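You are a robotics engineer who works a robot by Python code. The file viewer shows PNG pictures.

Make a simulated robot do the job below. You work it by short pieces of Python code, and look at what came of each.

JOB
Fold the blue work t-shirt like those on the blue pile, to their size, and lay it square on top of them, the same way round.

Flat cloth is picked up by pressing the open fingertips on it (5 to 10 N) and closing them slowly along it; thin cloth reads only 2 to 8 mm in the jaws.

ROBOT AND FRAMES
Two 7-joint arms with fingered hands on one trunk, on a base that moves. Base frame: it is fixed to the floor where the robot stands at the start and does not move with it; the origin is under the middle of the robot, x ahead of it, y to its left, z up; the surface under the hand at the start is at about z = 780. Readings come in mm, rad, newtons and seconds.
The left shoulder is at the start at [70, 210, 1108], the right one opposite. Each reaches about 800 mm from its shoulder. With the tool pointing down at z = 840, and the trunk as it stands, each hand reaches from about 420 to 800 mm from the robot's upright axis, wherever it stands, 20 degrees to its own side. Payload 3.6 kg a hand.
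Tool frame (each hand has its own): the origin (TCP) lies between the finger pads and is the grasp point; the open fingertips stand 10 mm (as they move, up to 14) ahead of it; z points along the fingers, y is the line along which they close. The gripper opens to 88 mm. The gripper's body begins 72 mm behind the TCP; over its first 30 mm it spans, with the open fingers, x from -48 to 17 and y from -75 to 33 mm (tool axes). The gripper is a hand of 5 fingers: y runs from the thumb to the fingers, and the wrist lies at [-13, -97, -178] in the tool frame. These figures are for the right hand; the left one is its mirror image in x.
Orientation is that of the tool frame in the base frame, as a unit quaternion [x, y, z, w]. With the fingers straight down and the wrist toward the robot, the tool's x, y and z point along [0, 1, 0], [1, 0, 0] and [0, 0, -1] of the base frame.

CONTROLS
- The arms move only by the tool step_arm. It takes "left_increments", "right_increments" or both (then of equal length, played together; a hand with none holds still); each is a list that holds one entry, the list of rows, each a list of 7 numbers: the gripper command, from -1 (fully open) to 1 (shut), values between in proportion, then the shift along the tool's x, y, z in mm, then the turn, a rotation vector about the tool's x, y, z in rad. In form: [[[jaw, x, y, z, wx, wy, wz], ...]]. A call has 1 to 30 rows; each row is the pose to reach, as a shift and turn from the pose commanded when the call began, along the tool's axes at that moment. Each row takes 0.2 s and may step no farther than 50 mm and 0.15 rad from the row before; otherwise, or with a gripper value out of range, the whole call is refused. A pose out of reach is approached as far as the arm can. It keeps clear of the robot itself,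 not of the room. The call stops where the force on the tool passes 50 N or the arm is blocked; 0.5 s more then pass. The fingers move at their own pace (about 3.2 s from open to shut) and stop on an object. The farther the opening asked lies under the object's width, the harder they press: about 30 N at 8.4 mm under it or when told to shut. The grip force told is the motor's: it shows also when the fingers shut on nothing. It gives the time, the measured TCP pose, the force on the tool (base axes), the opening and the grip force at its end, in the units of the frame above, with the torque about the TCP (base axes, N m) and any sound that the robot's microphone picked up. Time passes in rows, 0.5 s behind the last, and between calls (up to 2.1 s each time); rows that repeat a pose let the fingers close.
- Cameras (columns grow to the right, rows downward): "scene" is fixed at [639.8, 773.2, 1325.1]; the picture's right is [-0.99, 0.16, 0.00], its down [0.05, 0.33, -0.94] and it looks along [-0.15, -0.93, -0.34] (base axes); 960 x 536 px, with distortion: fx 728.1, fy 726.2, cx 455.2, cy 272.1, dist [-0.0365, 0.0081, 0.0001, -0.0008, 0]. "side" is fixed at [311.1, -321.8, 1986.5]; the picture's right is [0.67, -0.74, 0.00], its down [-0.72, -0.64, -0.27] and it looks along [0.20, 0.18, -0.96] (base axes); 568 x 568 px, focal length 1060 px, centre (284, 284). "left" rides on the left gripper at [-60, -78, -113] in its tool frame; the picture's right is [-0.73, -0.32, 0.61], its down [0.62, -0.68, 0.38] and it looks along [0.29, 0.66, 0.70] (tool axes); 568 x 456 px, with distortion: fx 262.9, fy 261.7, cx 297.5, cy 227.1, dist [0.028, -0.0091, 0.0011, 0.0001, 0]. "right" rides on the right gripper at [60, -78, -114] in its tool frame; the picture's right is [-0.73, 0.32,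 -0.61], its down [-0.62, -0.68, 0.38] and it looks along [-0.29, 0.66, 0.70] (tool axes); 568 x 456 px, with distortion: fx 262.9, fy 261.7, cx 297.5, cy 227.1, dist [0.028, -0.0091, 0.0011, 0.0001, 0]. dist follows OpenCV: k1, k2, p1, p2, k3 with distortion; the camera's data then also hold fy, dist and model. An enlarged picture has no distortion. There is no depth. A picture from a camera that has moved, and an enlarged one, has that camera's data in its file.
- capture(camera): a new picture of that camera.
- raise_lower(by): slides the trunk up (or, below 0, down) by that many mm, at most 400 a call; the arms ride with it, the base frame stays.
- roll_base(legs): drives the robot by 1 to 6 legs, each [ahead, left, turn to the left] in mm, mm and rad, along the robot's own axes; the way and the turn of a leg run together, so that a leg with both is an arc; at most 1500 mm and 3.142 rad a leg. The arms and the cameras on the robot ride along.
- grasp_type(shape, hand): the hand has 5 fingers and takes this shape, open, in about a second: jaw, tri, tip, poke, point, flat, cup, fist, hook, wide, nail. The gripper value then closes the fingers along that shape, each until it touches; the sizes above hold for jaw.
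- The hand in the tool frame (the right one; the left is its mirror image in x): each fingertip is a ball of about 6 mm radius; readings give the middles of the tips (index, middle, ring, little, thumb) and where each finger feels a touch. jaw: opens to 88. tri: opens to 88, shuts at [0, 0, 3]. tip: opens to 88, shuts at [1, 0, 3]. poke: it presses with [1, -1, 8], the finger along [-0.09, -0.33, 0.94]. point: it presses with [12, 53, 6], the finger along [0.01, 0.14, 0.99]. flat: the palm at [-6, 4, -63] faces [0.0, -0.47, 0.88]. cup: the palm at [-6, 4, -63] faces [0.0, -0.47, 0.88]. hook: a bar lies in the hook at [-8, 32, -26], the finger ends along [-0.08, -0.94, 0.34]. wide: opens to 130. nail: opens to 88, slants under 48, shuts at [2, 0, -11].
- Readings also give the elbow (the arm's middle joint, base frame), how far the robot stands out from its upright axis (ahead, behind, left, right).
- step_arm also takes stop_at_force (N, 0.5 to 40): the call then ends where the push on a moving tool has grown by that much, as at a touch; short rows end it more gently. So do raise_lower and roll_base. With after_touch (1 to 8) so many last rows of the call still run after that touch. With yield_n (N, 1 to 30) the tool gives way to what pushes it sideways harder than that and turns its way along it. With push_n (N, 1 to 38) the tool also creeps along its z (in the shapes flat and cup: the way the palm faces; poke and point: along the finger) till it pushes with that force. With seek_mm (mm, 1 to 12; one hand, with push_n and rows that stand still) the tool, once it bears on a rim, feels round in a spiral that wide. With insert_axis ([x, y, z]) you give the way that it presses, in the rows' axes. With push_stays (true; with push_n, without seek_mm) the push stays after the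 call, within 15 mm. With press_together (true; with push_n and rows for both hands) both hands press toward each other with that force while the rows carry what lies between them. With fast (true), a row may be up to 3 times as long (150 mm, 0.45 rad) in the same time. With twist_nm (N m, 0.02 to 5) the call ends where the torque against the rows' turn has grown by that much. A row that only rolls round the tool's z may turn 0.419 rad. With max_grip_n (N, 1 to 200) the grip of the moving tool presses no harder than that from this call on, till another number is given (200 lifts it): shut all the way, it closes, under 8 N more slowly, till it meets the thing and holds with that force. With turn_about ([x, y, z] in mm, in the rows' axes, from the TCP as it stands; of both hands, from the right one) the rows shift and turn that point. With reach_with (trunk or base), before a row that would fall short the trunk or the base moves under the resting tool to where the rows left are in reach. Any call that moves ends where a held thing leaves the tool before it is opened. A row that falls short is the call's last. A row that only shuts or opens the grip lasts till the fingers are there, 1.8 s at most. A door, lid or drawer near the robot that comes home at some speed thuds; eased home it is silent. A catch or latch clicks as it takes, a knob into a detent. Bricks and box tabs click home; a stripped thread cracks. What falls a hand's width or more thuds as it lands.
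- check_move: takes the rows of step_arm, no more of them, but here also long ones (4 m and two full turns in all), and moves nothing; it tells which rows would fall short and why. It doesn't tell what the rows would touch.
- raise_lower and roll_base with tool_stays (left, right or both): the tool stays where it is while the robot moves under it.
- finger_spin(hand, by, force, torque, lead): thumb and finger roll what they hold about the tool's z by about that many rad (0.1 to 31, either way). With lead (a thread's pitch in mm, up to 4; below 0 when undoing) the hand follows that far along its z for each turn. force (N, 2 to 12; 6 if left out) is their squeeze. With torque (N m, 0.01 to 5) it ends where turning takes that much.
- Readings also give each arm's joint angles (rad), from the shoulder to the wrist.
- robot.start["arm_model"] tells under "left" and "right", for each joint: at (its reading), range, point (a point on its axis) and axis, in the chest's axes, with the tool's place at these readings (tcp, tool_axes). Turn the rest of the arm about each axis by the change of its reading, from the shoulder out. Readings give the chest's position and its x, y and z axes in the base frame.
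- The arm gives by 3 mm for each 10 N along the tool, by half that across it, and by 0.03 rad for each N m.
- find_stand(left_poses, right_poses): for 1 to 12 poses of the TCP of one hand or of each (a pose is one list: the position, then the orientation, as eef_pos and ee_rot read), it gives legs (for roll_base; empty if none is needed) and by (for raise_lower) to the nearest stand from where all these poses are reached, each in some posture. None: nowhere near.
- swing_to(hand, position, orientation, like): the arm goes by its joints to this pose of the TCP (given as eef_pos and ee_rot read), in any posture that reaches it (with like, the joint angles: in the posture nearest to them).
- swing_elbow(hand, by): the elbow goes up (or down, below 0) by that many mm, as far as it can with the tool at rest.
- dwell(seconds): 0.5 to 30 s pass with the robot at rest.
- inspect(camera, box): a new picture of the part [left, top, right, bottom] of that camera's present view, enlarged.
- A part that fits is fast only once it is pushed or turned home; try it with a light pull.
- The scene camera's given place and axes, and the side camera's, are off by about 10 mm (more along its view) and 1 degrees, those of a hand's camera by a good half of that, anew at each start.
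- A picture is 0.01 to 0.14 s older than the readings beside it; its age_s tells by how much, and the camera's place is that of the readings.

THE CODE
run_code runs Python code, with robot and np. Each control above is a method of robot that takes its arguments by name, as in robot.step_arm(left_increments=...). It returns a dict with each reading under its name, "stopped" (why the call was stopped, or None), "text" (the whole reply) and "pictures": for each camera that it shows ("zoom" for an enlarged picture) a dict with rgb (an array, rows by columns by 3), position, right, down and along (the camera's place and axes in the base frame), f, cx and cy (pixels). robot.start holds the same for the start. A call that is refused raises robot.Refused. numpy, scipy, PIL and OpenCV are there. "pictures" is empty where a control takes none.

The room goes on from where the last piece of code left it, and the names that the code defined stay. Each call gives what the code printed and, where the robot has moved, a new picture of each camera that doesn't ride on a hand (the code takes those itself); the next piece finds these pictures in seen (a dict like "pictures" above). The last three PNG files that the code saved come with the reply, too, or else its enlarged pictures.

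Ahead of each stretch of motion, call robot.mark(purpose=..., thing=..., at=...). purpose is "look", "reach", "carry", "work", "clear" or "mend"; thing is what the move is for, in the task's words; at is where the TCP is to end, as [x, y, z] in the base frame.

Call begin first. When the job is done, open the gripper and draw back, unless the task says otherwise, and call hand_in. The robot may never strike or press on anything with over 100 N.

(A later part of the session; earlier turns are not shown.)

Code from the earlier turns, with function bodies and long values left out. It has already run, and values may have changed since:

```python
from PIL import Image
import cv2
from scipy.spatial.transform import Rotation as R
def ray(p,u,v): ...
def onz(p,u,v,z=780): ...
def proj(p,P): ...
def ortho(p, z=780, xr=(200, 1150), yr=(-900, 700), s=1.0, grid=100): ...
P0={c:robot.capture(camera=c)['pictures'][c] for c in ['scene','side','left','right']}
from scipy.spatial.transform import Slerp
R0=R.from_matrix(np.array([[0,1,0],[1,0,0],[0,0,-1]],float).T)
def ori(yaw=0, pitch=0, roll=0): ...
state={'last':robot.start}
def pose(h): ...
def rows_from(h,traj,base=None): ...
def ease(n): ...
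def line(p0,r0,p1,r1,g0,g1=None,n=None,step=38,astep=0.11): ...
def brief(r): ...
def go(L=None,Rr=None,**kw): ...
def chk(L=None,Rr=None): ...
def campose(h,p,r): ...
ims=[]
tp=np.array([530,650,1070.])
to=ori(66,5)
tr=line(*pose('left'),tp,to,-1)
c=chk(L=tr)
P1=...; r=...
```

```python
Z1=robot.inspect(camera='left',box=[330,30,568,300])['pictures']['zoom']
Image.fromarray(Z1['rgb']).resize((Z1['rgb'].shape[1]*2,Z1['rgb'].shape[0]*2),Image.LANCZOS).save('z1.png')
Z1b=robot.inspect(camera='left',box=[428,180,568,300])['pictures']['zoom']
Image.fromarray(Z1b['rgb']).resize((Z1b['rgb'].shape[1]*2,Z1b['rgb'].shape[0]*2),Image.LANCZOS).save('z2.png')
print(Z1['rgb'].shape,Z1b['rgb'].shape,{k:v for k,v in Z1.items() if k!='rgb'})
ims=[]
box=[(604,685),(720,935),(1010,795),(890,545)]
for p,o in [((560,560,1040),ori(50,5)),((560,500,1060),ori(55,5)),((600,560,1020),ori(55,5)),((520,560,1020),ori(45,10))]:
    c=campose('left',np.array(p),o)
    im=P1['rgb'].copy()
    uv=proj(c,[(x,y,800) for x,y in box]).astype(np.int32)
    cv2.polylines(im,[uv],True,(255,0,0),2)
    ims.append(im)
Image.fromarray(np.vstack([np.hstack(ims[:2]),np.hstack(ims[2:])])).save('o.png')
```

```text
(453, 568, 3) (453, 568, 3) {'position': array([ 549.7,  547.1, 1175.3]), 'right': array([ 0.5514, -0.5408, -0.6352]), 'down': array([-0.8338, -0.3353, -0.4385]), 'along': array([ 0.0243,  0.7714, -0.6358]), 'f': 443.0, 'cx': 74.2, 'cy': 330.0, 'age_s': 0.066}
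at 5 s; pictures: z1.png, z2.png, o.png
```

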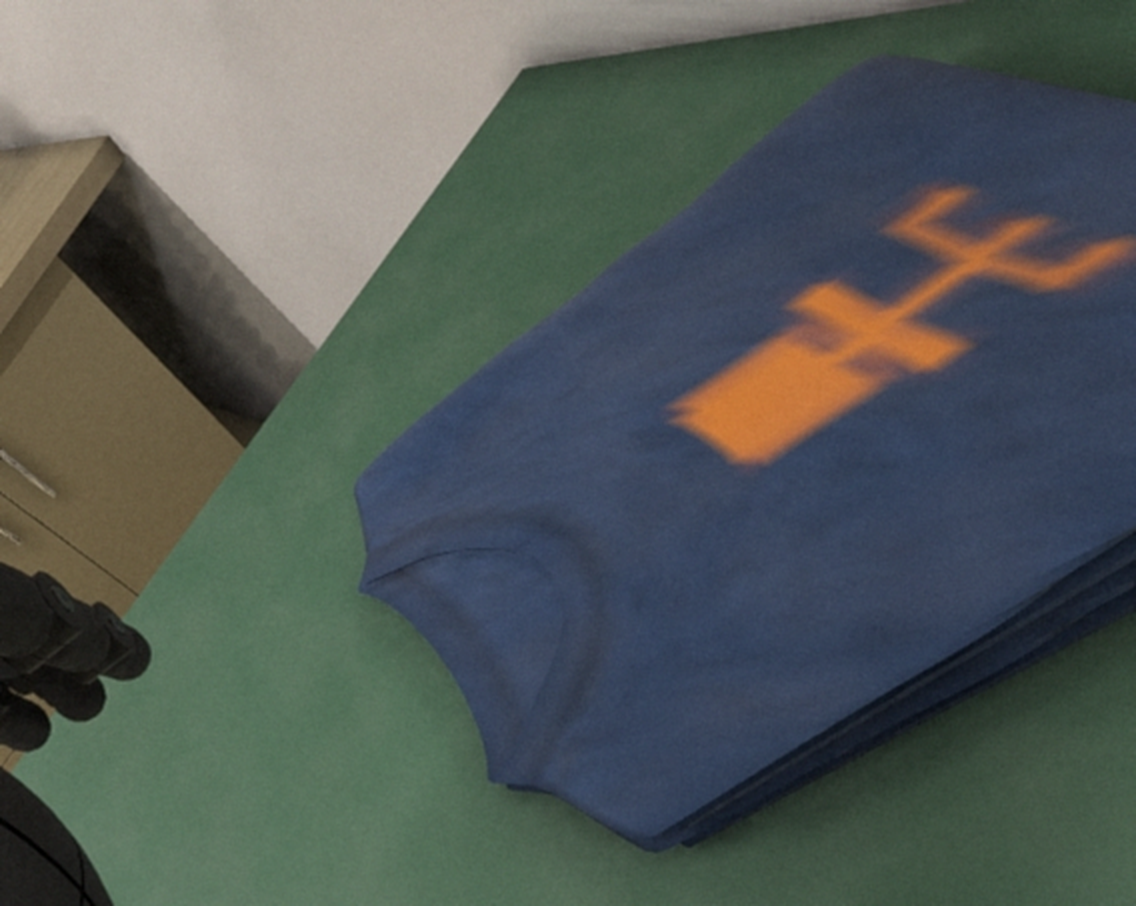

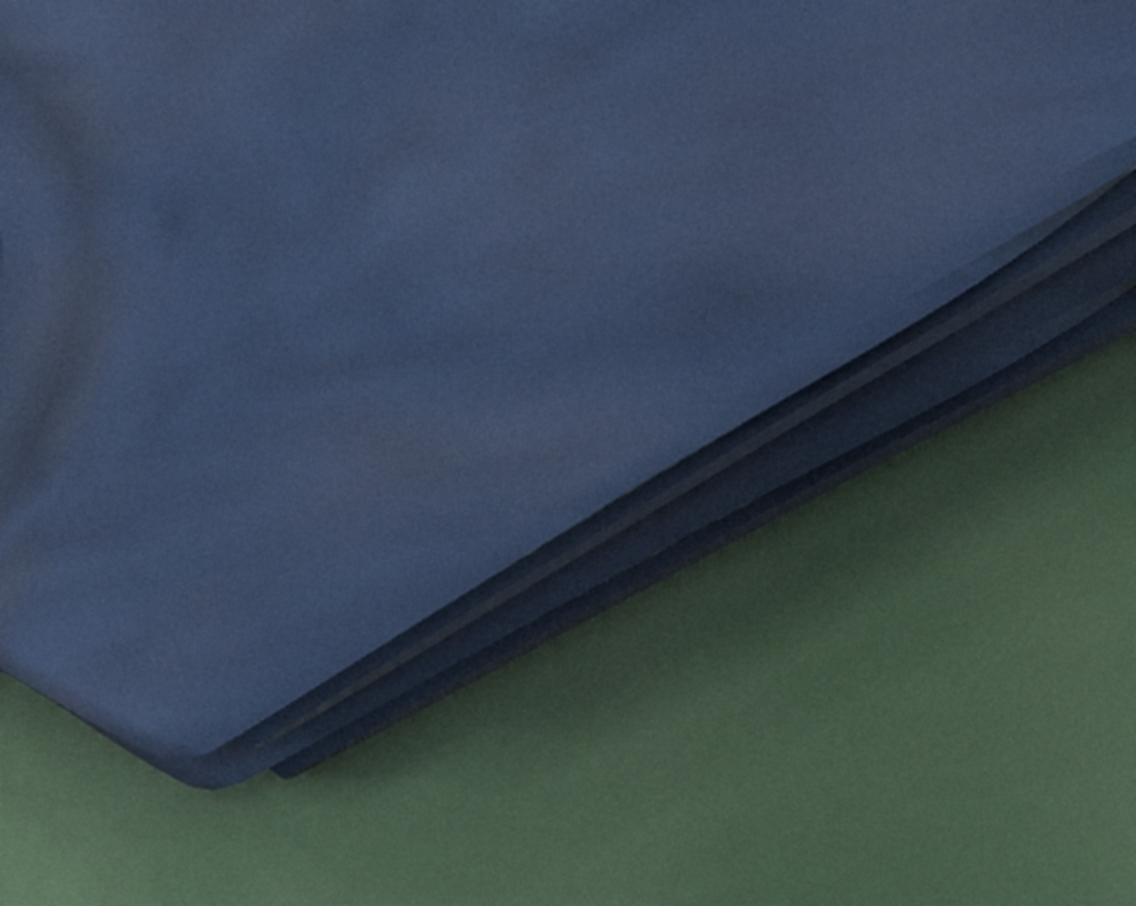

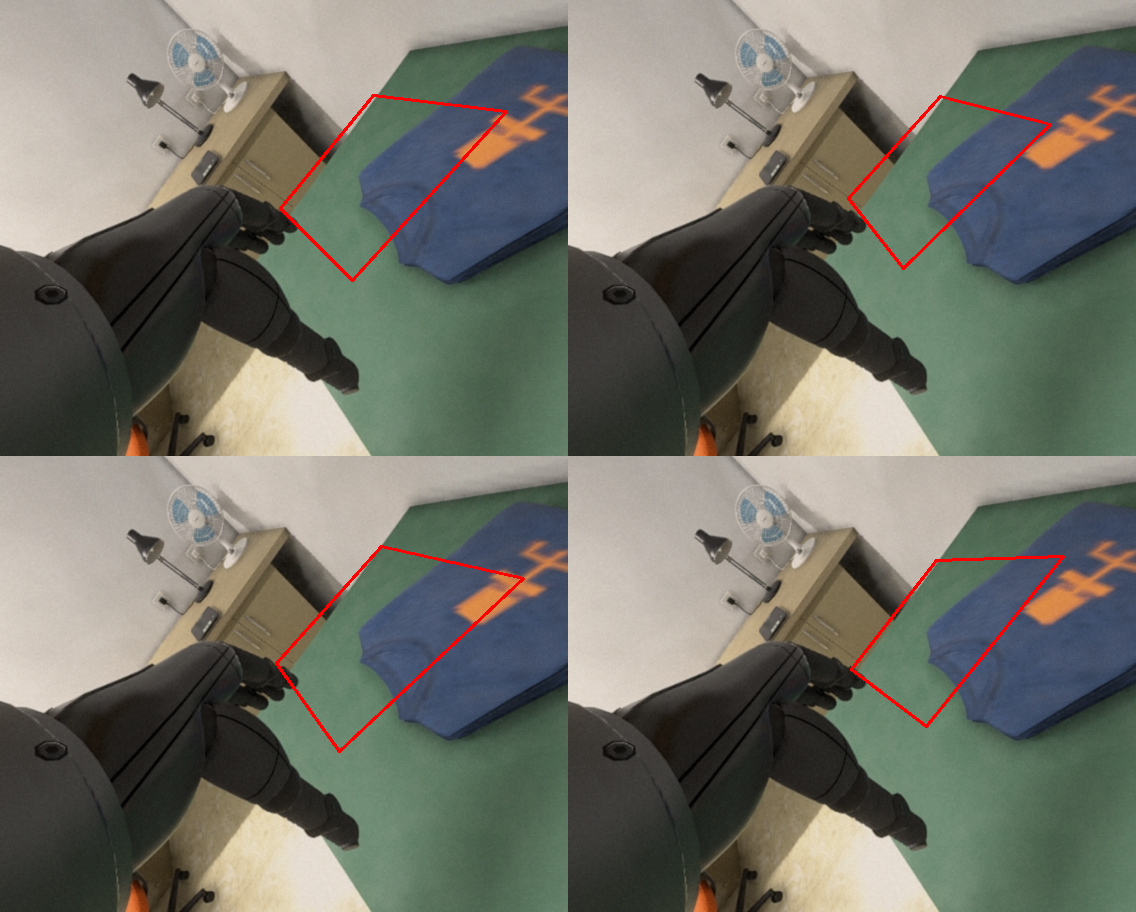

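```python
tp=np.array([505,500,1010.]); to=ori(52,4)
tr=line(*pose('left'),tp,to,-1)
c=chk(L=tr)
if 'every row' in c['text']:
    robot.mark(purpose='look',thing='the blue pile',at=list(tp))
    r=go(L=tr)
    P2=robot.capture(camera='left')['pictures']['left']
    Image.fromarray(P2['rgb']).resize((1136,912),Image.LANCZOS).save('l.png')
    Z2=robot.inspect(camera='left',box=[270,70,530,290])['pictures']['zoom']
    Image.fromarray(Z2['rgb']).resize((Z2['rgb'].shape[1]*2,Z2['rgb'].shape[0]*2),Image.LANCZOS).save('z1.png')
    Image.fromarray(ortho(P2,z=800,xr=(300,1100),yr=(100,1200))).save('o.png')
```

```text
every row is in reach
left fingertips at the last pose, as now bent (base frame): [[539.0, 535.0, 1012.0], [528.0, 545.0, 1011.0], [517.0, 553.0, 1014.0], [505.0, 559.0, 1030.0], [474.0, 460.0, 1006.0]]
left [ 504.5  500.4 1010.7] [0.325 0.945 0.036 0.014] F [0.2, -0.4, -0.2] w 87.8 g 0.0 elb [144.0, 504.0, 1166.0]
right [ 415.  -410.3 1016.5] [ 0.708  0.706 -0.001 -0.001] F [-0.8, -0.4, 0.1] w 87.8 g 0.1 elb [34.0, -499.0, 1210.0]
t 6.2 stopped None base [1.0, 0.2, 0.001] chest [1.8, 0.2, 1107.1]
at 6 s; pictures: scene, side, l.png, z1.png, o.png
```

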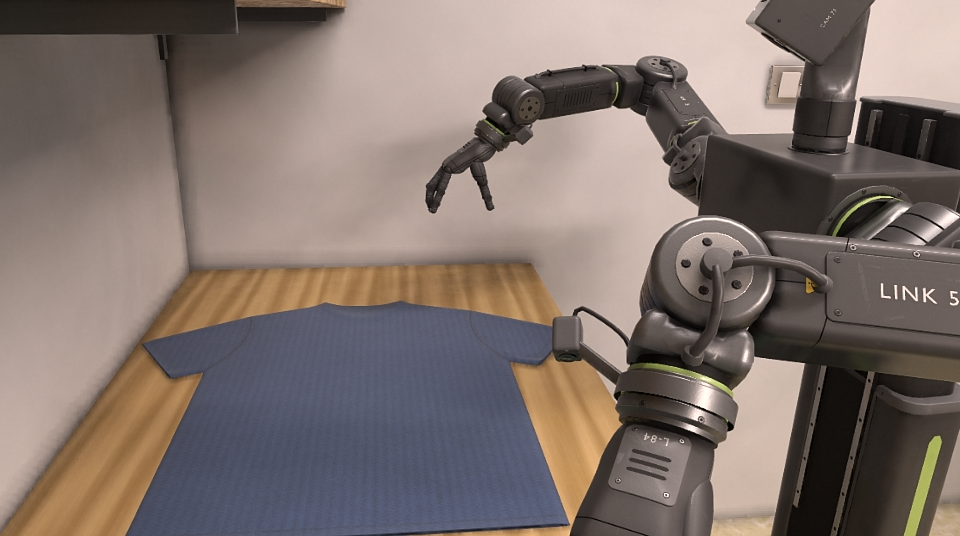

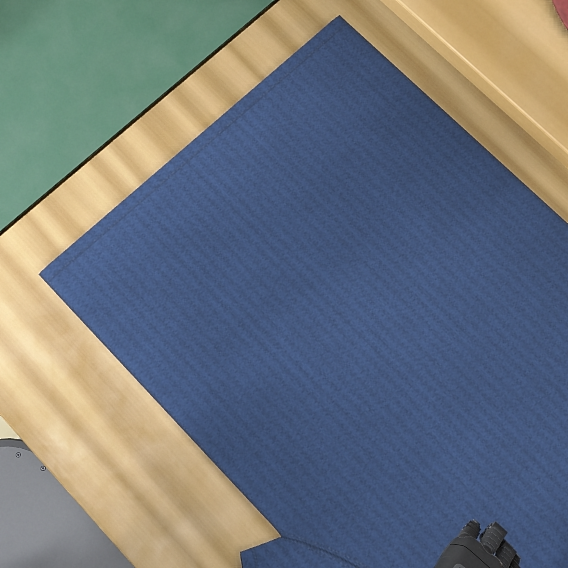

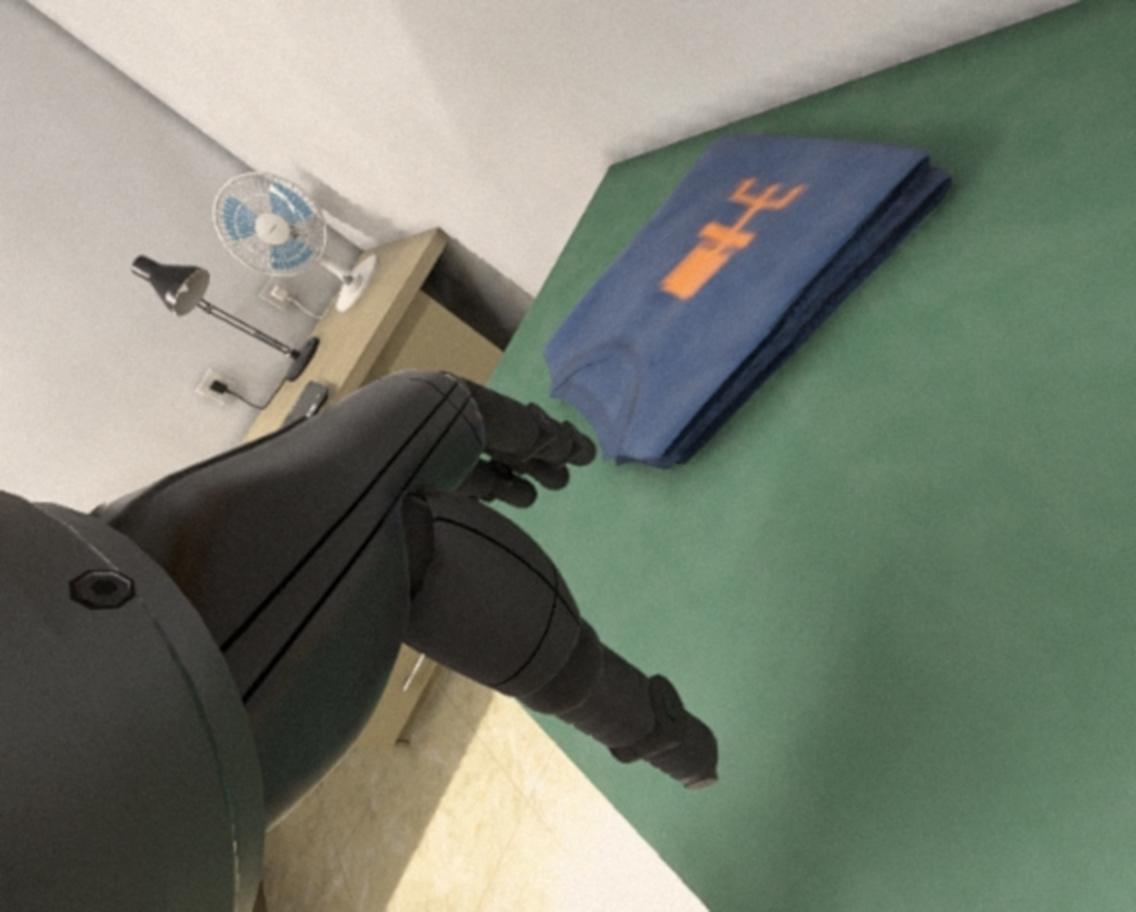

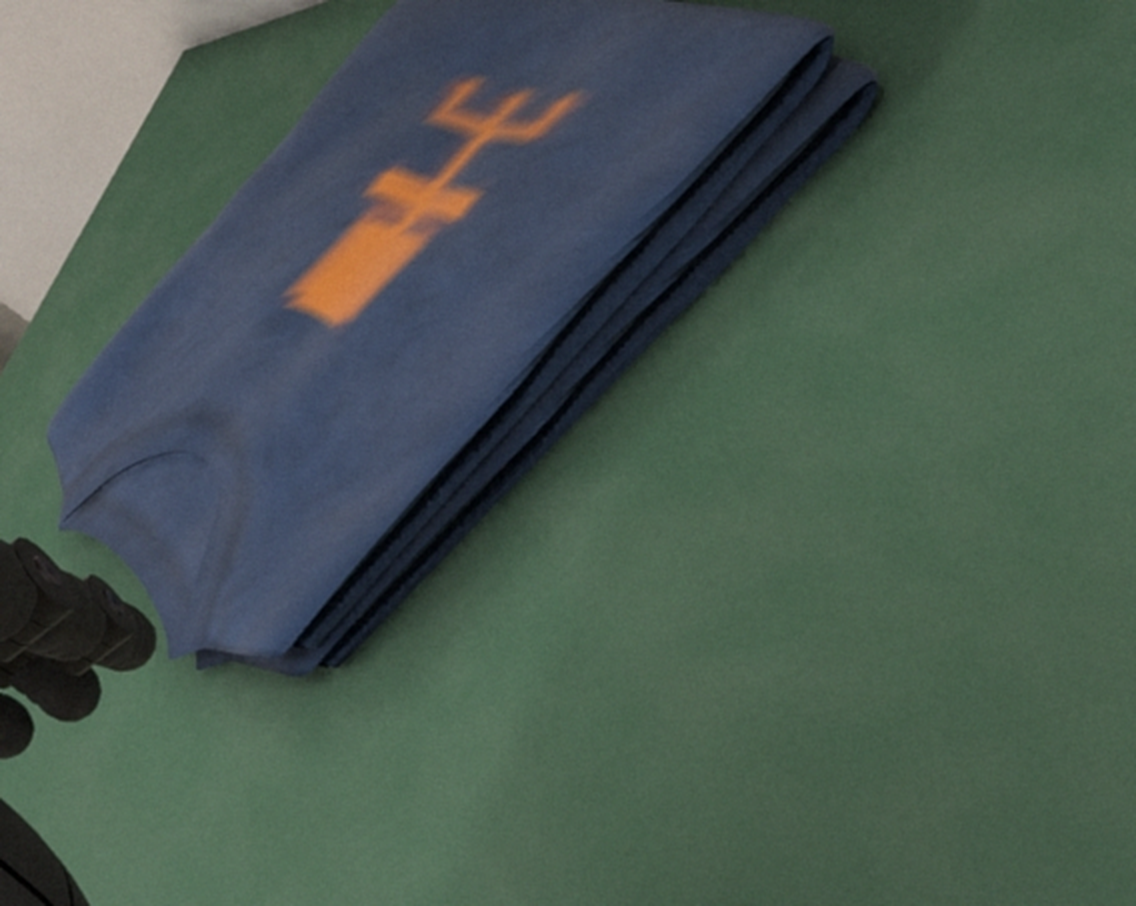

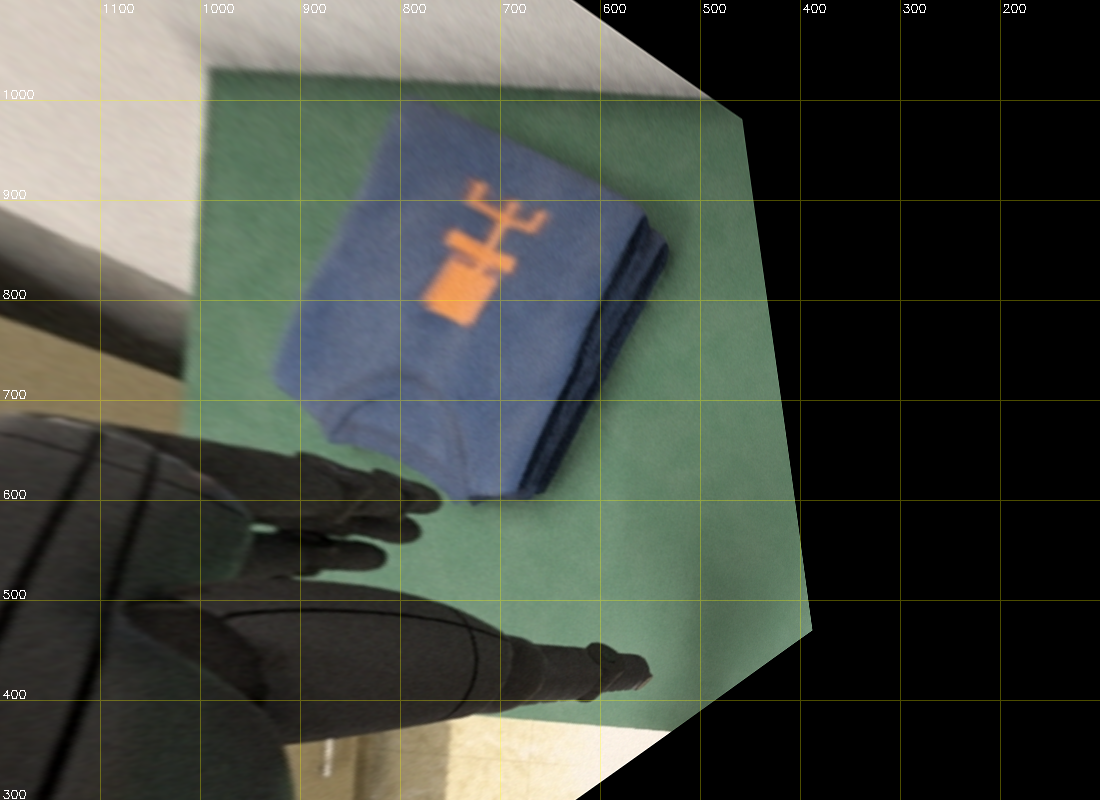

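```python
def tri(obs):
    A=np.zeros((3,3));b=np.zeros(3)
    for p,u,v in obs:
        d=ray(p,u,v);M=np.eye(3)-np.outer(d,d);A+=M;b+=M@np.array(p['position'])
    X=np.linalg.solve(A,b)
    return X,[np.round(proj(p,X)[0]-[u,v],1) for p,u,v in obs]
def h(u,v): return ((u+.5)/2-.5,(v+.5)/2-.5)
for n,a,b in [('neckL',(361,590),(61,528)),('neckR',(490,781),(171,658)),('shL',(355,485),(47,432)),('shR',(655,838),(293,647)),('green',(523,69),(185,50)),('logo1',(745,465),(334,327)),('logo2',(884,232),(426,121)),('logo3',(973,346),(485,191)),('lowneckR',(508,789),(197,670))]:
    X,e=tri([(Z1,*h(*a)),(Z2,*h(*b))]);print(n,X.round(1),e)
Z2b=robot.inspect(camera='left',box=[320,40,500,180])['pictures']['zoom']
Image.fromarray(Z2b['rgb']).resize((Z2b['rgb'].shape[1]*2,Z2b['rgb'].shape[0]*2),Image.LANCZOS).save('z1.png')
Z2c=robot.inspect(camera='left',box=[260,160,380,256])['pictures']['zoom']
Image.fromarray(Z2c['rgb']).resize((Z2c['rgb'].shape[1]*2,Z2c['rgb'].shape[0]*2),Image.LANCZOS).save('z2.png')
Z2d=robot.inspect(camera='left',box=[255,45,505,250])['pictures']['zoom']
a=ortho(Z2d,z=800,xr=(550,1050),yr=(500,1000),s=1.8,grid=50);b=ortho(Z1,z=800,xr=(550,1050),yr=(500,1000),s=1.8,grid=50)
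Image.fromarray(np.hstack([a,b])).save('o.png')
```

```text
neckL [666.9 898.8 779.2] [array([ 0.1, -0.1]), array([-0.1, -0. ])]
neckR [601.4 762.3 784.1] [array([ 0.5, -0.4]), array([-0.3,  0.3])]
shL [724.7 939.4 791.5] [array([-0., -0.]), array([-0. , -0.1])]
shR [611.4 684.3 796.6] [array([ 1.9, -1.4]), array([-1.3,  1.6])]
green [1113.8 1078.9  751.4] [array([-0.1,  0.1]), array([-0. , -0.2])]
logo1 [772.6 733.3 802.1] [array([-0.7,  0.7]), array([ 0.4, -0.9])]
logo2 [903.9 741.4 794.5] [array([-0.2,  0.3]), array([ 0.1, -0.3])]
logo3 [844.  683.8 797.3] [array([ 0.2, -0.2]), array([-0.1,  0.2])]
lowneckR [604.3 763.  764.9] [array([ 0.3, -0.2]), array([-0.2,  0.1])]
at 6 s; pictures: z1.png, z2.png, o.png
```

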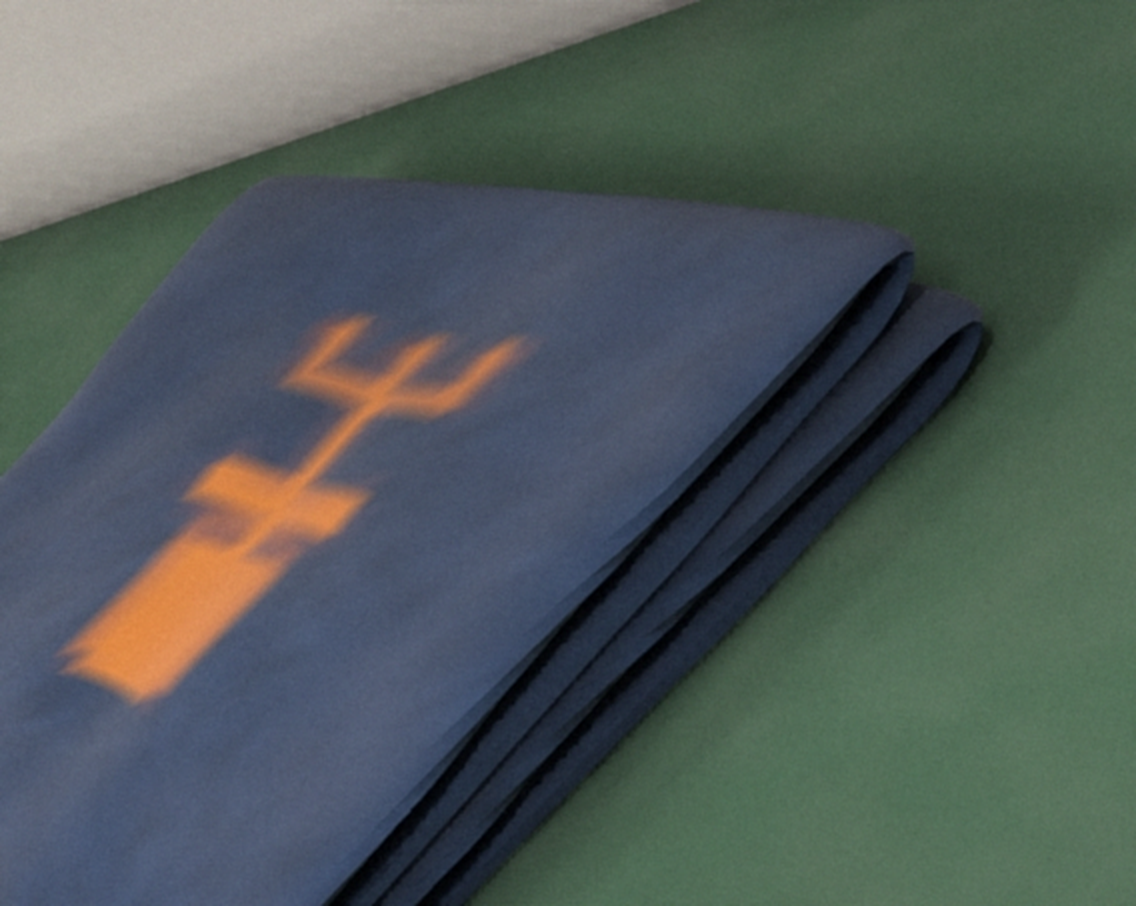

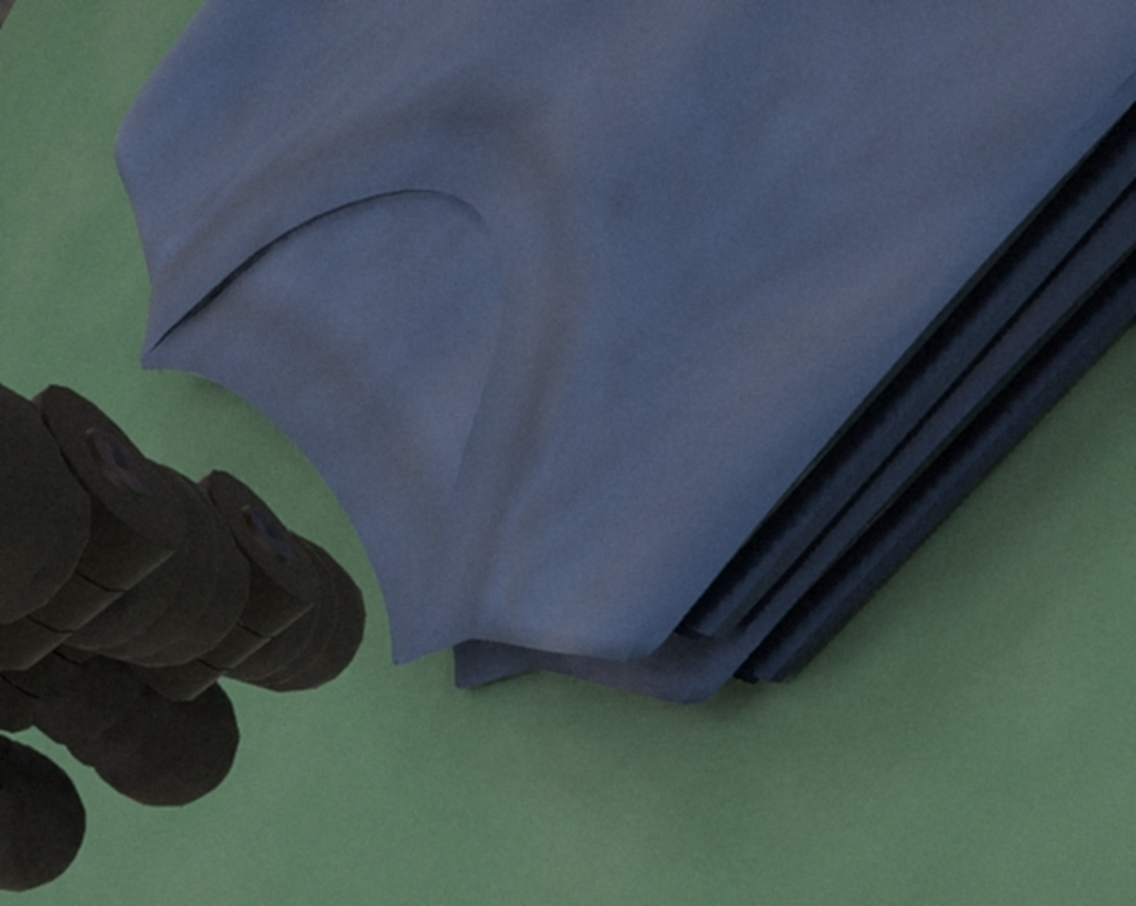

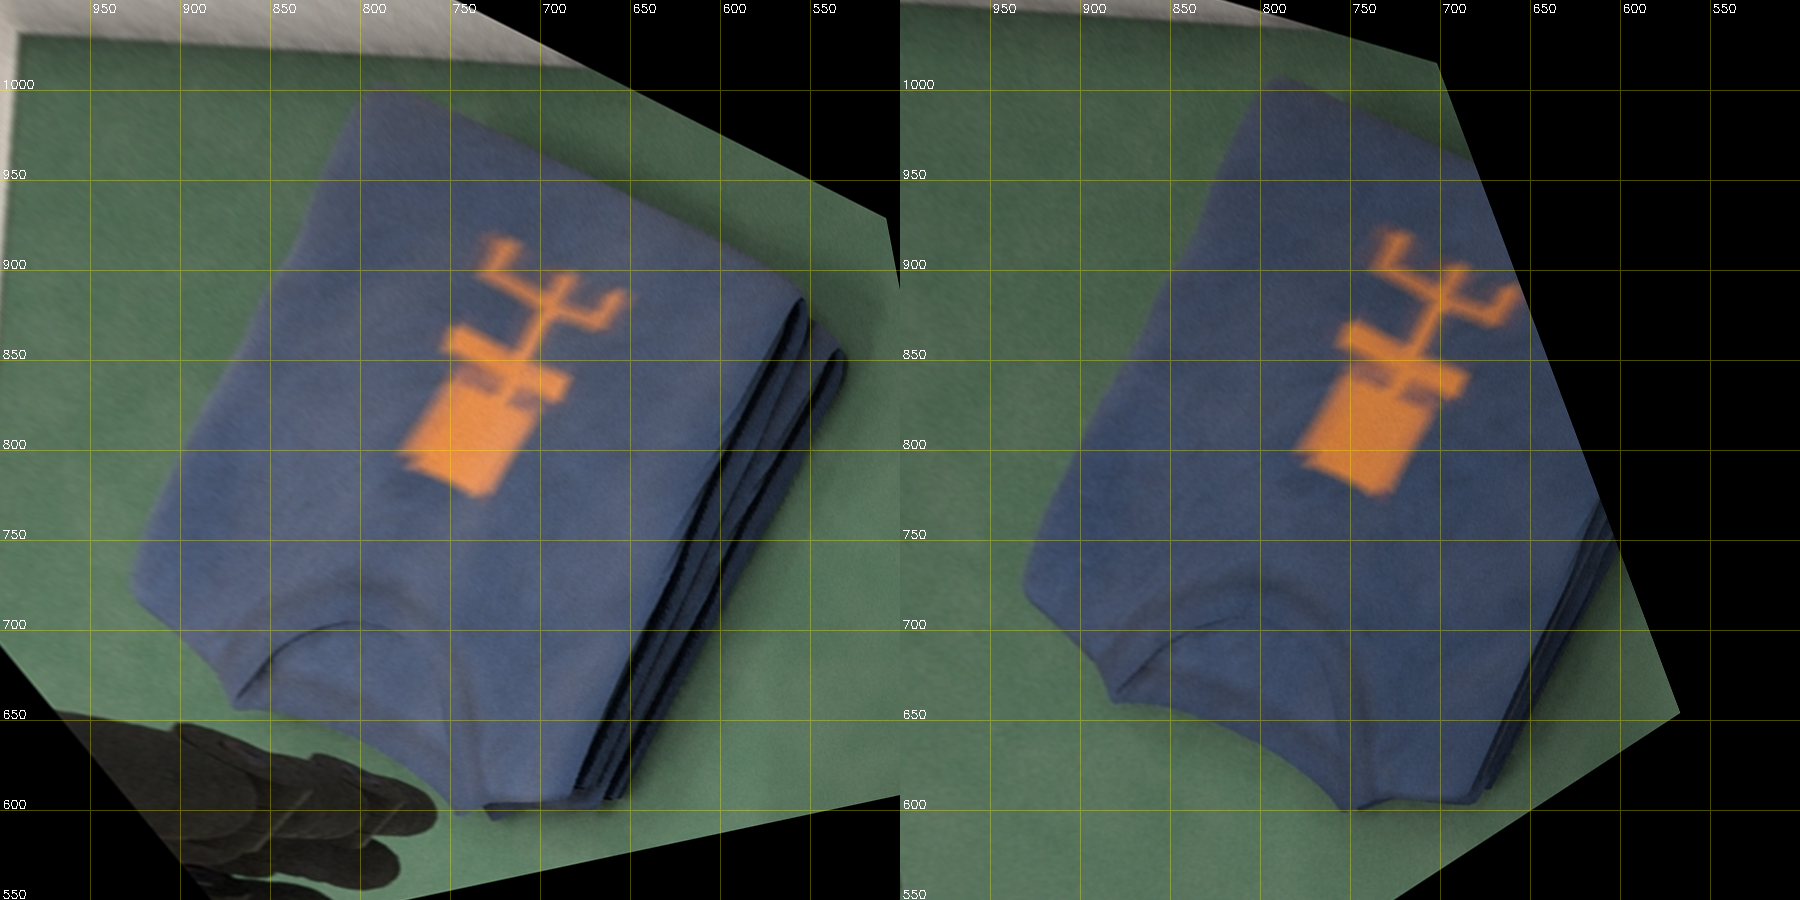

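```python
from scipy.ndimage import map_coordinates, gaussian_filter
S1=robot.capture(camera='scene')['pictures']['scene']; D1=robot.capture(camera='side')['pictures']['side']; R1=robot.capture(camera='right')['pictures']['right']
def edgefit(im,a,b,t0=0.1,t1=0.9,w=4):
    f=im.astype(float); f=gaussian_filter((f[...,2]-f[...,0]),0.7)
    a=np.array(a,float);b=np.array(b,float);d=(b-a)/np.linalg.norm(b-a);n=np.array([-d[1],d[0]])
    pts=[]
    for t in np.linspace(t0,t1,25):
        c=a+(b-a)*t; s=np.linspace(-w,w,8*w+1); P=c+s[:,None]*n
        v=map_coordinates(f,[P[:,1],P[:,0]],order=1,mode='nearest'); g=np.abs(np.gradient(v))**2
        pts.append(c+n*(g*s).sum()/g.sum())
    pts=np.array(pts); m=pts.mean(0); u=np.linalg.svd(pts-m)[2][0]
    return m,u
def corner(im,c,a,b,L=40):
    c=np.array(c,float);out=[]
    for e in (a,b):
        e=np.array(e,float); l=np.linalg.norm(e-c); e=c+(e-c)*min(1,L/l)
        out.append(edgefit(im,c,e,0.2,0.85,3))
    (m1,u1),(m2,u2)=out
    t=np.linalg.solve(np.array([u1,-u2]).T,m2-m1)
    return m1+u1*t[0]
obs=[]
def add(cam,p,name,c,a=None,b=None,sig=0.7):
    q=corner(p['rgb'],c,a,b) if a is not None else np.array(c,float)
    print(cam,name,c,q.round(1)); obs.append((cam,p,name,q,sig))
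s=P0['scene']
add('scene',s,'hemN',(568,524),(511,362),(300,533))
add('scene',s,'pitN',(511,362),(568,524),(540,364))
add('scene',s,'slN1',(540,364),(511,362),(569,331))
add('scene',s,'slN2',(569,331),(540,364),(470,310))
add('scene',s,'pitF',(203,373),(128,535),(171,378))
add('scene',s,'slF1',(171,378),(203,373),(143,344))
add('scene',s,'slF2',(143,344),(171,378),(252,317))
add('scene',s,'neckN',(260+614/4.364-.4,270+138/4.364-.4+0.0))
add('scene',s,'neckF',(260+286/4.364-.4,270+147/4.364-.4+0.0))
s=D1
add('side',s,'hemN',(39,273),(339,15),(281,537))
add('side',s,'hemF',(339,15),(39,273),(567,222))
add('side',s,'pitN',(281,537),(39,273),(240,551))
add('side',s,'slN1',(240,551),(281,537),(243,567),1)
s=P0['left']
add('left',s,'hemF',(304,204),(405,455),(462,74))
add('left',s,'pitF',(462,74),(304,204),(439,72))
add('left',s,'slF1',(439,72),(462,74),(473,9))
add('left',s,'slF2',(473,9),sig=1.5)
s=R1
add('right',s,'pitF',(265,116),(155,0),(269,102),1)
add('right',s,'slF1',(269,102),(265,116),(321,133),1)
add('right',s,'slF2',(321,133),(269,102),(328,180),1)
zs=[]
for cam,box in [('scene',[400,160,520,228]),('side',[430,480,530,568]),('right',[200,170,380,420]),('left',[220,170,400,420])]:
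    z=robot.inspect(camera=cam,box=box)['pictures']['zoom']; hnd='left' if cam=='left' else 'right'
    p,r=pose(hnd); tips=p+r.apply(np.array(state['last'][hnd+'_fingertips']))
    im=z['rgb'].copy()
    for t,(u,v) in zip(tips,proj(z,tips)):
        rad=6*z['f']/np.linalg.norm(t-z['position']); cv2.circle(im,(int(u),int(v)),int(rad),(255,0,0),1)
    zs.append((z,im)); print(cam,im.shape,proj(z,tips).round(1))
H=max(i.shape[0] for z,i in zs)
pad=lambda i:np.pad(i,((0,H-i.shape[0]),(0,0),(0,0)))
Image.fromarray(np.hstack([pad(zs[0][1]),pad(zs[1][1])])).save('z1.png')
Image.fromarray(np.hstack([pad(zs[2][1]),pad(zs[3][1])])).save('z2.png')
```

```text
scene hemN (568, 524) [569.7 525.4]
scene pitN (511, 362) [509.2 361.7]
scene slN1 (540, 364) [539.5 365.5]
scene slN2 (569, 331) [570.7 330. ]
scene pitF (203, 373) [203.5 372.1]
scene slF1 (171, 378) [169.8 378.6]
scene slF2 (143, 344) [140.3 342.8]
scene neckN (400.2966086159487, 301.2223648029331) [400.3 301.2]
scene neckF (325.13620531622365, 303.2846929422548) [325.1 303.3]
side hemN (39, 273) [ 37.7 273.1]
side hemF (339, 15) [338.3  14.3]
side pitN (281, 537) [282.1 535.9]
side slN1 (240, 551) [239.6 551.7]
left hemF (304, 204) [302.4 203.6]
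left pitF (462, 74) [464.   73.5]
left slF1 (439, 72) [438.3  72.5]
left slF2 (473, 9) [473.   9.]
right pitF (265, 116) [264.7 117. ]
right slF1 (269, 102) [268.1 101.3]
right slF2 (321, 133) [322.2 133. ]
scene (538, 960, 3) [[398.9 361.8]
 [386.7 353.1]
 [379.6 324.6]
 [374.3 236.5]
 [844.9 335. ]]
side (568, 568, 3) [[ 212.7  276.1]
 [ 283.   335.5]
 [ 350.6  394.6]
 [ 436.6  455.6]
 [-169.6  779.3]]
right (453, 568, 3) [[328.4  85.2]
 [352.1 109.5]
 [381.  128.6]
 [437.7 137.5]
 [226.8 365.4]]
left (453, 568, 3) [[232.7  80.5]
 [208.1 104.4]
 [178.3 123.3]
 [126.7 132.6]
 [332.2 361.9]]
at 6 s; pictures: z1.png, z2.png
```

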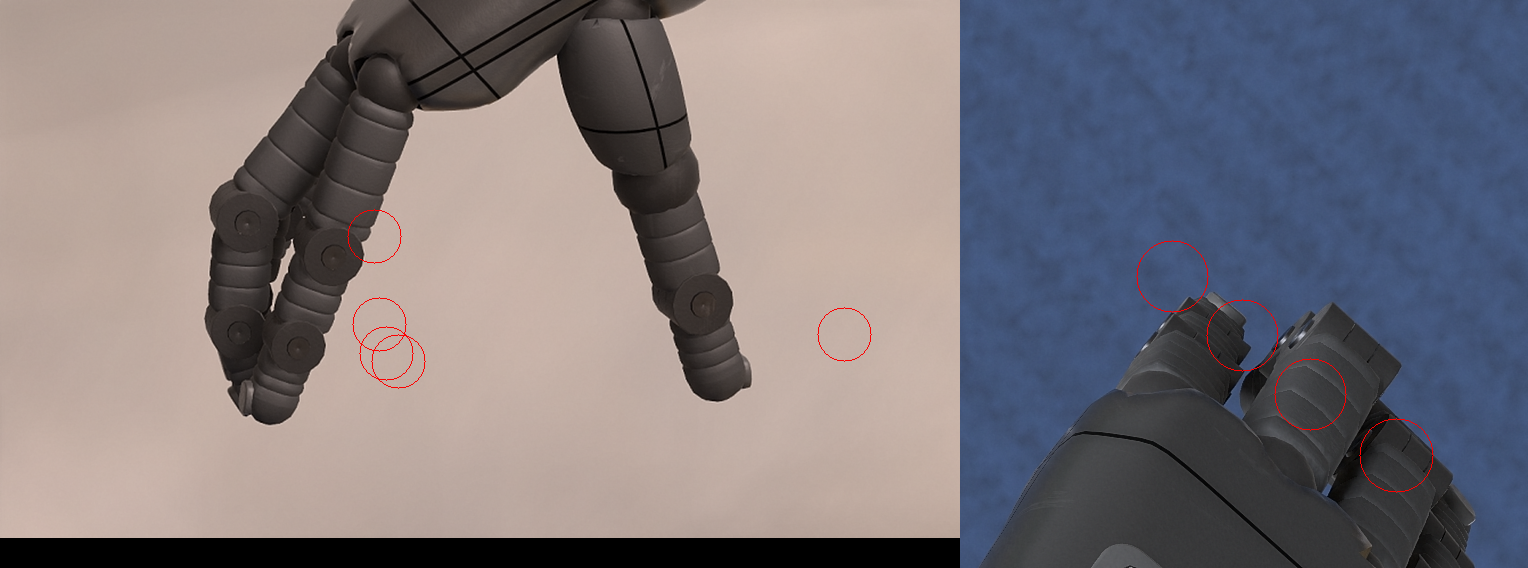

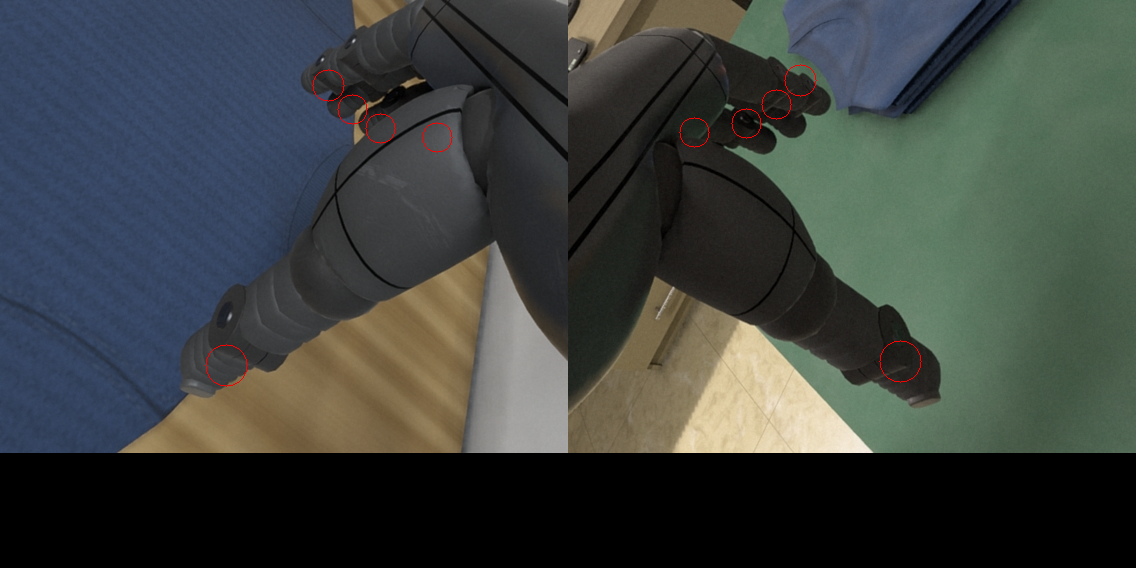

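```python
from scipy.optimize import least_squares
known={}
for hnd in ['left','right']:
    p,r=pose(hnd); tips=p+r.apply(np.array(state['last'][hnd+'_fingertips']))
    for n,t in zip(['i','m','r','l','t'],tips): known[hnd+n+'0']=t
obs2=[o for o in obs]
obs2+=[('scene',zs[0][0],'righti0',np.array([275,398.]),6),('scene',zs[0][0],'rightt0',np.array([716,375.]),6),
 ('right',zs[2][0],'righti0',np.array([316,77.]),3),('right',zs[2][0],'rightm0',np.array([342,101.]),3),('right',zs[2][0],'rightt0',np.array([201,371.]),5),
 ('left',zs[3][0],'lefti0',np.array([248,100.]),3),('left',zs[3][0],'leftm0',np.array([223,123.]),3),('left',zs[3][0],'leftr0',np.array([194,139.]),3),('left',zs[3][0],'leftt0',np.array([351,381.]),5)]
pp=[('pneckL',(361,590),(61,528)),('pneckR',(490,781),(171,658)),('pshL',(355,485),(47,432)),('green',(523,69),(185,50)),('logo1',(745,465),(334,327)),('logo2',(884,232),(426,121)),('logo3',(973,346),(485,191)),('lowneckR',(508,789),(197,670))]
free={}
for n,a,b in pp:
    obs2+=[('left',Z1,n,np.array(h(*a)),1.0),('left',Z2,n,np.array(h(*b)),1.0)]
    free[n]=tri([(Z1,*h(*a)),(Z2,*h(*b))])[0]
# start-view sightings of the pile's neck points (from the enlarged first picture)
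obs2+=[('left',P0['left'],'pneckR',np.array([141.5,442.]),1.0)]
flat={}
for cam,p,n,q,s in obs:
    flat[n]=onz(p,*q,782)[:2]
def fix(p,c):
    # c: shift in camera axes (3), rotation in camera axes (3)
    q=dict(p); M=np.array([p['right'],p['down'],p['along']]).T
    q['position']=np.array(p['position'])+M@c[:3]
    M2=M@R.from_rotvec(c[3:]).as_matrix()
    q['right'],q['down'],q['along']=M2.T
    return q
cams=['scene','side','left','right']
def unpack(x):
    C={c:x[6*i:6*i+6]*np.array([1,1,1,.001,.001,.001]) for i,c in enumerate(cams)}; k=24; z=x[k]; k+=1
    X=dict(known)
    for n in flat: X[n]=np.array([x[k],x[k+1],z]);k+=2
    for n in free: X[n]=x[k:k+3];k+=3
    return C,X,z
def res(x):
    C,X,z=unpack(x); r=[]
    for cam,p,n,q,s in obs2: r+=list((proj(fix(p,C[cam]),X[n])[0]-q)/s)
    for c in cams:
        k=1 if c in('scene','side') else 0.55
        r+=list(C[c][:3]/(np.array([7,7,12])*k))+list(C[c][3:]/(0.012*k))
    r.append((z-783)/4)
    return np.array(r)
x0=np.concatenate([np.zeros(24),[783]]+[flat[n] for n in flat]+[free[n] for n in free])
sol=least_squares(res,x0,loss='soft_l1'); CAL,X,zt=unpack(sol.x)
print(zt,sol.cost)
for c in cams: print(c,CAL[c][:3].round(1),np.degrees(CAL[c][3:]).round(2))
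for n in list(flat)+list(free): print(n,X[n].round(1))
for (cam,p,n,q,s),e in zip(obs2,res(sol.x)[:2*len(obs2)].reshape(-1,2)):
    if abs(e).max()>1.2: print(cam,n,e.round(1))
```

```text
780.2665581020706 15.477548309585435
scene [  9.4  -2.1 -12.8] [ 0.21  0.85 -0.4 ]
side [ 0.1 -0.8  1.6] [ 0.17  0.   -0.33]
left [ -4.7  -7.5 -10.2] [ 0.04 -0.05  0.06]
right [5.1 3.  6.4] [ 0.18 -0.24 -0.1 ]
hemN [382.3 133.9 780.3]
pitN [ 352.3 -284.5  780.3]
slN1 [ 307.5 -261.3  780.3]
slN2 [ 209.1 -394.4  780.3]
pitF [ 852.3 -319.   780.3]
slF1 [ 902.4 -301.9  780.3]
slF2 [ 979.2 -445.1  780.3]
neckN [ 507.6 -580.8  780.3]
neckF [ 657.7 -590.4  780.3]
hemF [879.9  97.7 780.3]
pneckL [670.3 897.1 791.6]
pneckR [605.5 762.6 793.3]
pshL [728.1 937.5 804.1]
green [1117.4 1076.4  764.3]
logo1 [775.9 730.6 814.8]
logo2 [907.7 739.  806.7]
logo3 [847.9 681.7 809. ]
lowneckR [607.6 761.4 776.7]
left leftt0 [-1.1 -2.2]
left pneckR [-1.1  1.8]
at 6 s; pictures: none, as the robot has not moved
```

```python
def cap(c,box=None):
    p=robot.capture(camera=c)['pictures'][c] if box is None else robot.inspect(camera=c,box=box)['pictures']['zoom']
    return fix(p,CAL[c])
O=(X['hemN'][:2]+X['hemF'][:2])/2; NK=(X['neckN'][:2]+X['neckF'][:2])/2
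ev=(NK-O)/np.linalg.norm(NK-O); eu=np.array([-ev[1],ev[0]]); YAW=np.degrees(np.arctan2(eu[1],eu[0])); print(O,eu,ev,YAW)
def S(u,v,z=780): return np.array([*(O+u*eu+v*ev),z])
def UV(P): d=np.array(P[:2])-O; return np.array([d@eu,d@ev])
for n in flat: print(n,UV(X[n]).round(1))
def sortho(p,z=781,ur=(-420,420),vr=(-150,780),s=1.0,grid=50,Sf=None):
    Sf=Sf or (lambda U,V:(O[0]+U*eu[0]+V*ev[0],O[1]+U*eu[1]+V*ev[1]))
    us=np.arange(ur[1],ur[0],-1/s); vs=np.arange(vr[0],vr[1],1/s)
    U,V=np.meshgrid(us,vs,indexing='ij'); Xx,Yy=Sf(U,V)
    uv=proj(p,np.stack([Xx.ravel(),Yy.ravel(),np.full(Xx.size,z)],1)).astype(np.float32)
    im=np.ascontiguousarray(cv2.remap(p['rgb'],uv[:,0].reshape(U.shape),uv[:,1].reshape(U.shape),cv2.INTER_CUBIC))
    ov=im.copy()
    for x in range(int(np.ceil(ur[0]/grid)*grid),ur[1],grid):
        r=int(round((ur[1]-x)*s)); cv2.line(ov,(0,r),(im.shape[1],r),(255,255,0),1)
        for q in (im,ov): cv2.putText(q,str(x),(2,r-2),0,0.4,(255,255,255),1)
    for y in range(int(np.ceil(vr[0]/grid)*grid),vr[1],grid):
        c=int(round((y-vr[0])*s)); cv2.line(ov,(c,0),(c,im.shape[0]),(255,255,0),1)
        for q in (im,ov): cv2.putText(q,str(y),(c+2,12),0,0.4,(255,255,255),1)
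    return cv2.addWeighted(im,0.8,ov,0.2,0)
Image.fromarray(np.hstack([sortho(fix(P0['scene'],CAL['scene'])),sortho(fix(D1,CAL['side']))])).save('o.png')
PC=(X['pneckL'][:2]+X['pneckR'][:2])/2; PA=-25.3
pa=np.array([np.cos(np.radians(PA)),np.sin(np.radians(PA))]); pb=np.array([pa[1],-pa[0]])
PS=lambda U,V:(PC[0]+U*pa[0]+V*pb[0],PC[1]+U*pa[1]+V*pb[1])
Image.fromarray(np.hstack([sortho(fix(z,CAL['left']),z=808,ur=(-50,400),vr=(-200,200),s=2,Sf=PS) for z in (Z2d,Z1)])).save('o2.png')
def P7(p,r): return [float(x) for x in p]+[float(x) for x in r.as_quat()]
print(robot.find_stand(left_poses=[P7(S(-215,22,790),ori(YAW)),P7(S(-60,22,800),ori(YAW))],right_poses=[P7(S(-331,528,790),ori(YAW)),P7(S(52,528,800),ori(YAW))])['text'])
print(robot.find_stand(left_poses=[P7(S(215,22,790),ori(YAW)),P7(S(60,22,800),ori(YAW))],right_poses=[P7(S(331,528,790),ori(YAW)),P7(S(-52,528,800),ori(YAW))])['text'])
```

```text
[631.12351913 115.80377387] [ 0.9976205  -0.06894449] [-0.06894449 -0.9976205 ] -3.953364598041931
hemN [-249.4   -0.9]
pitN [-250.6  418.6]
slN1 [-296.9  398.5]
slN2 [-385.9  538. ]
pitF [250.6 418.5]
slF1 [299.5 398. ]
slF2 [385.9 535.6]
neckN [-75.2 703.4]
neckF [ 75.2 702.7]
hemF [249.4   0.9]
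legs: [[75.0, -75.0, 0.0]]
by: 100.0
legs: [[225.0, -375.0, 0.0]]
by: 0.0
at 6 s; pictures: scene, side, o.png, o2.png
```

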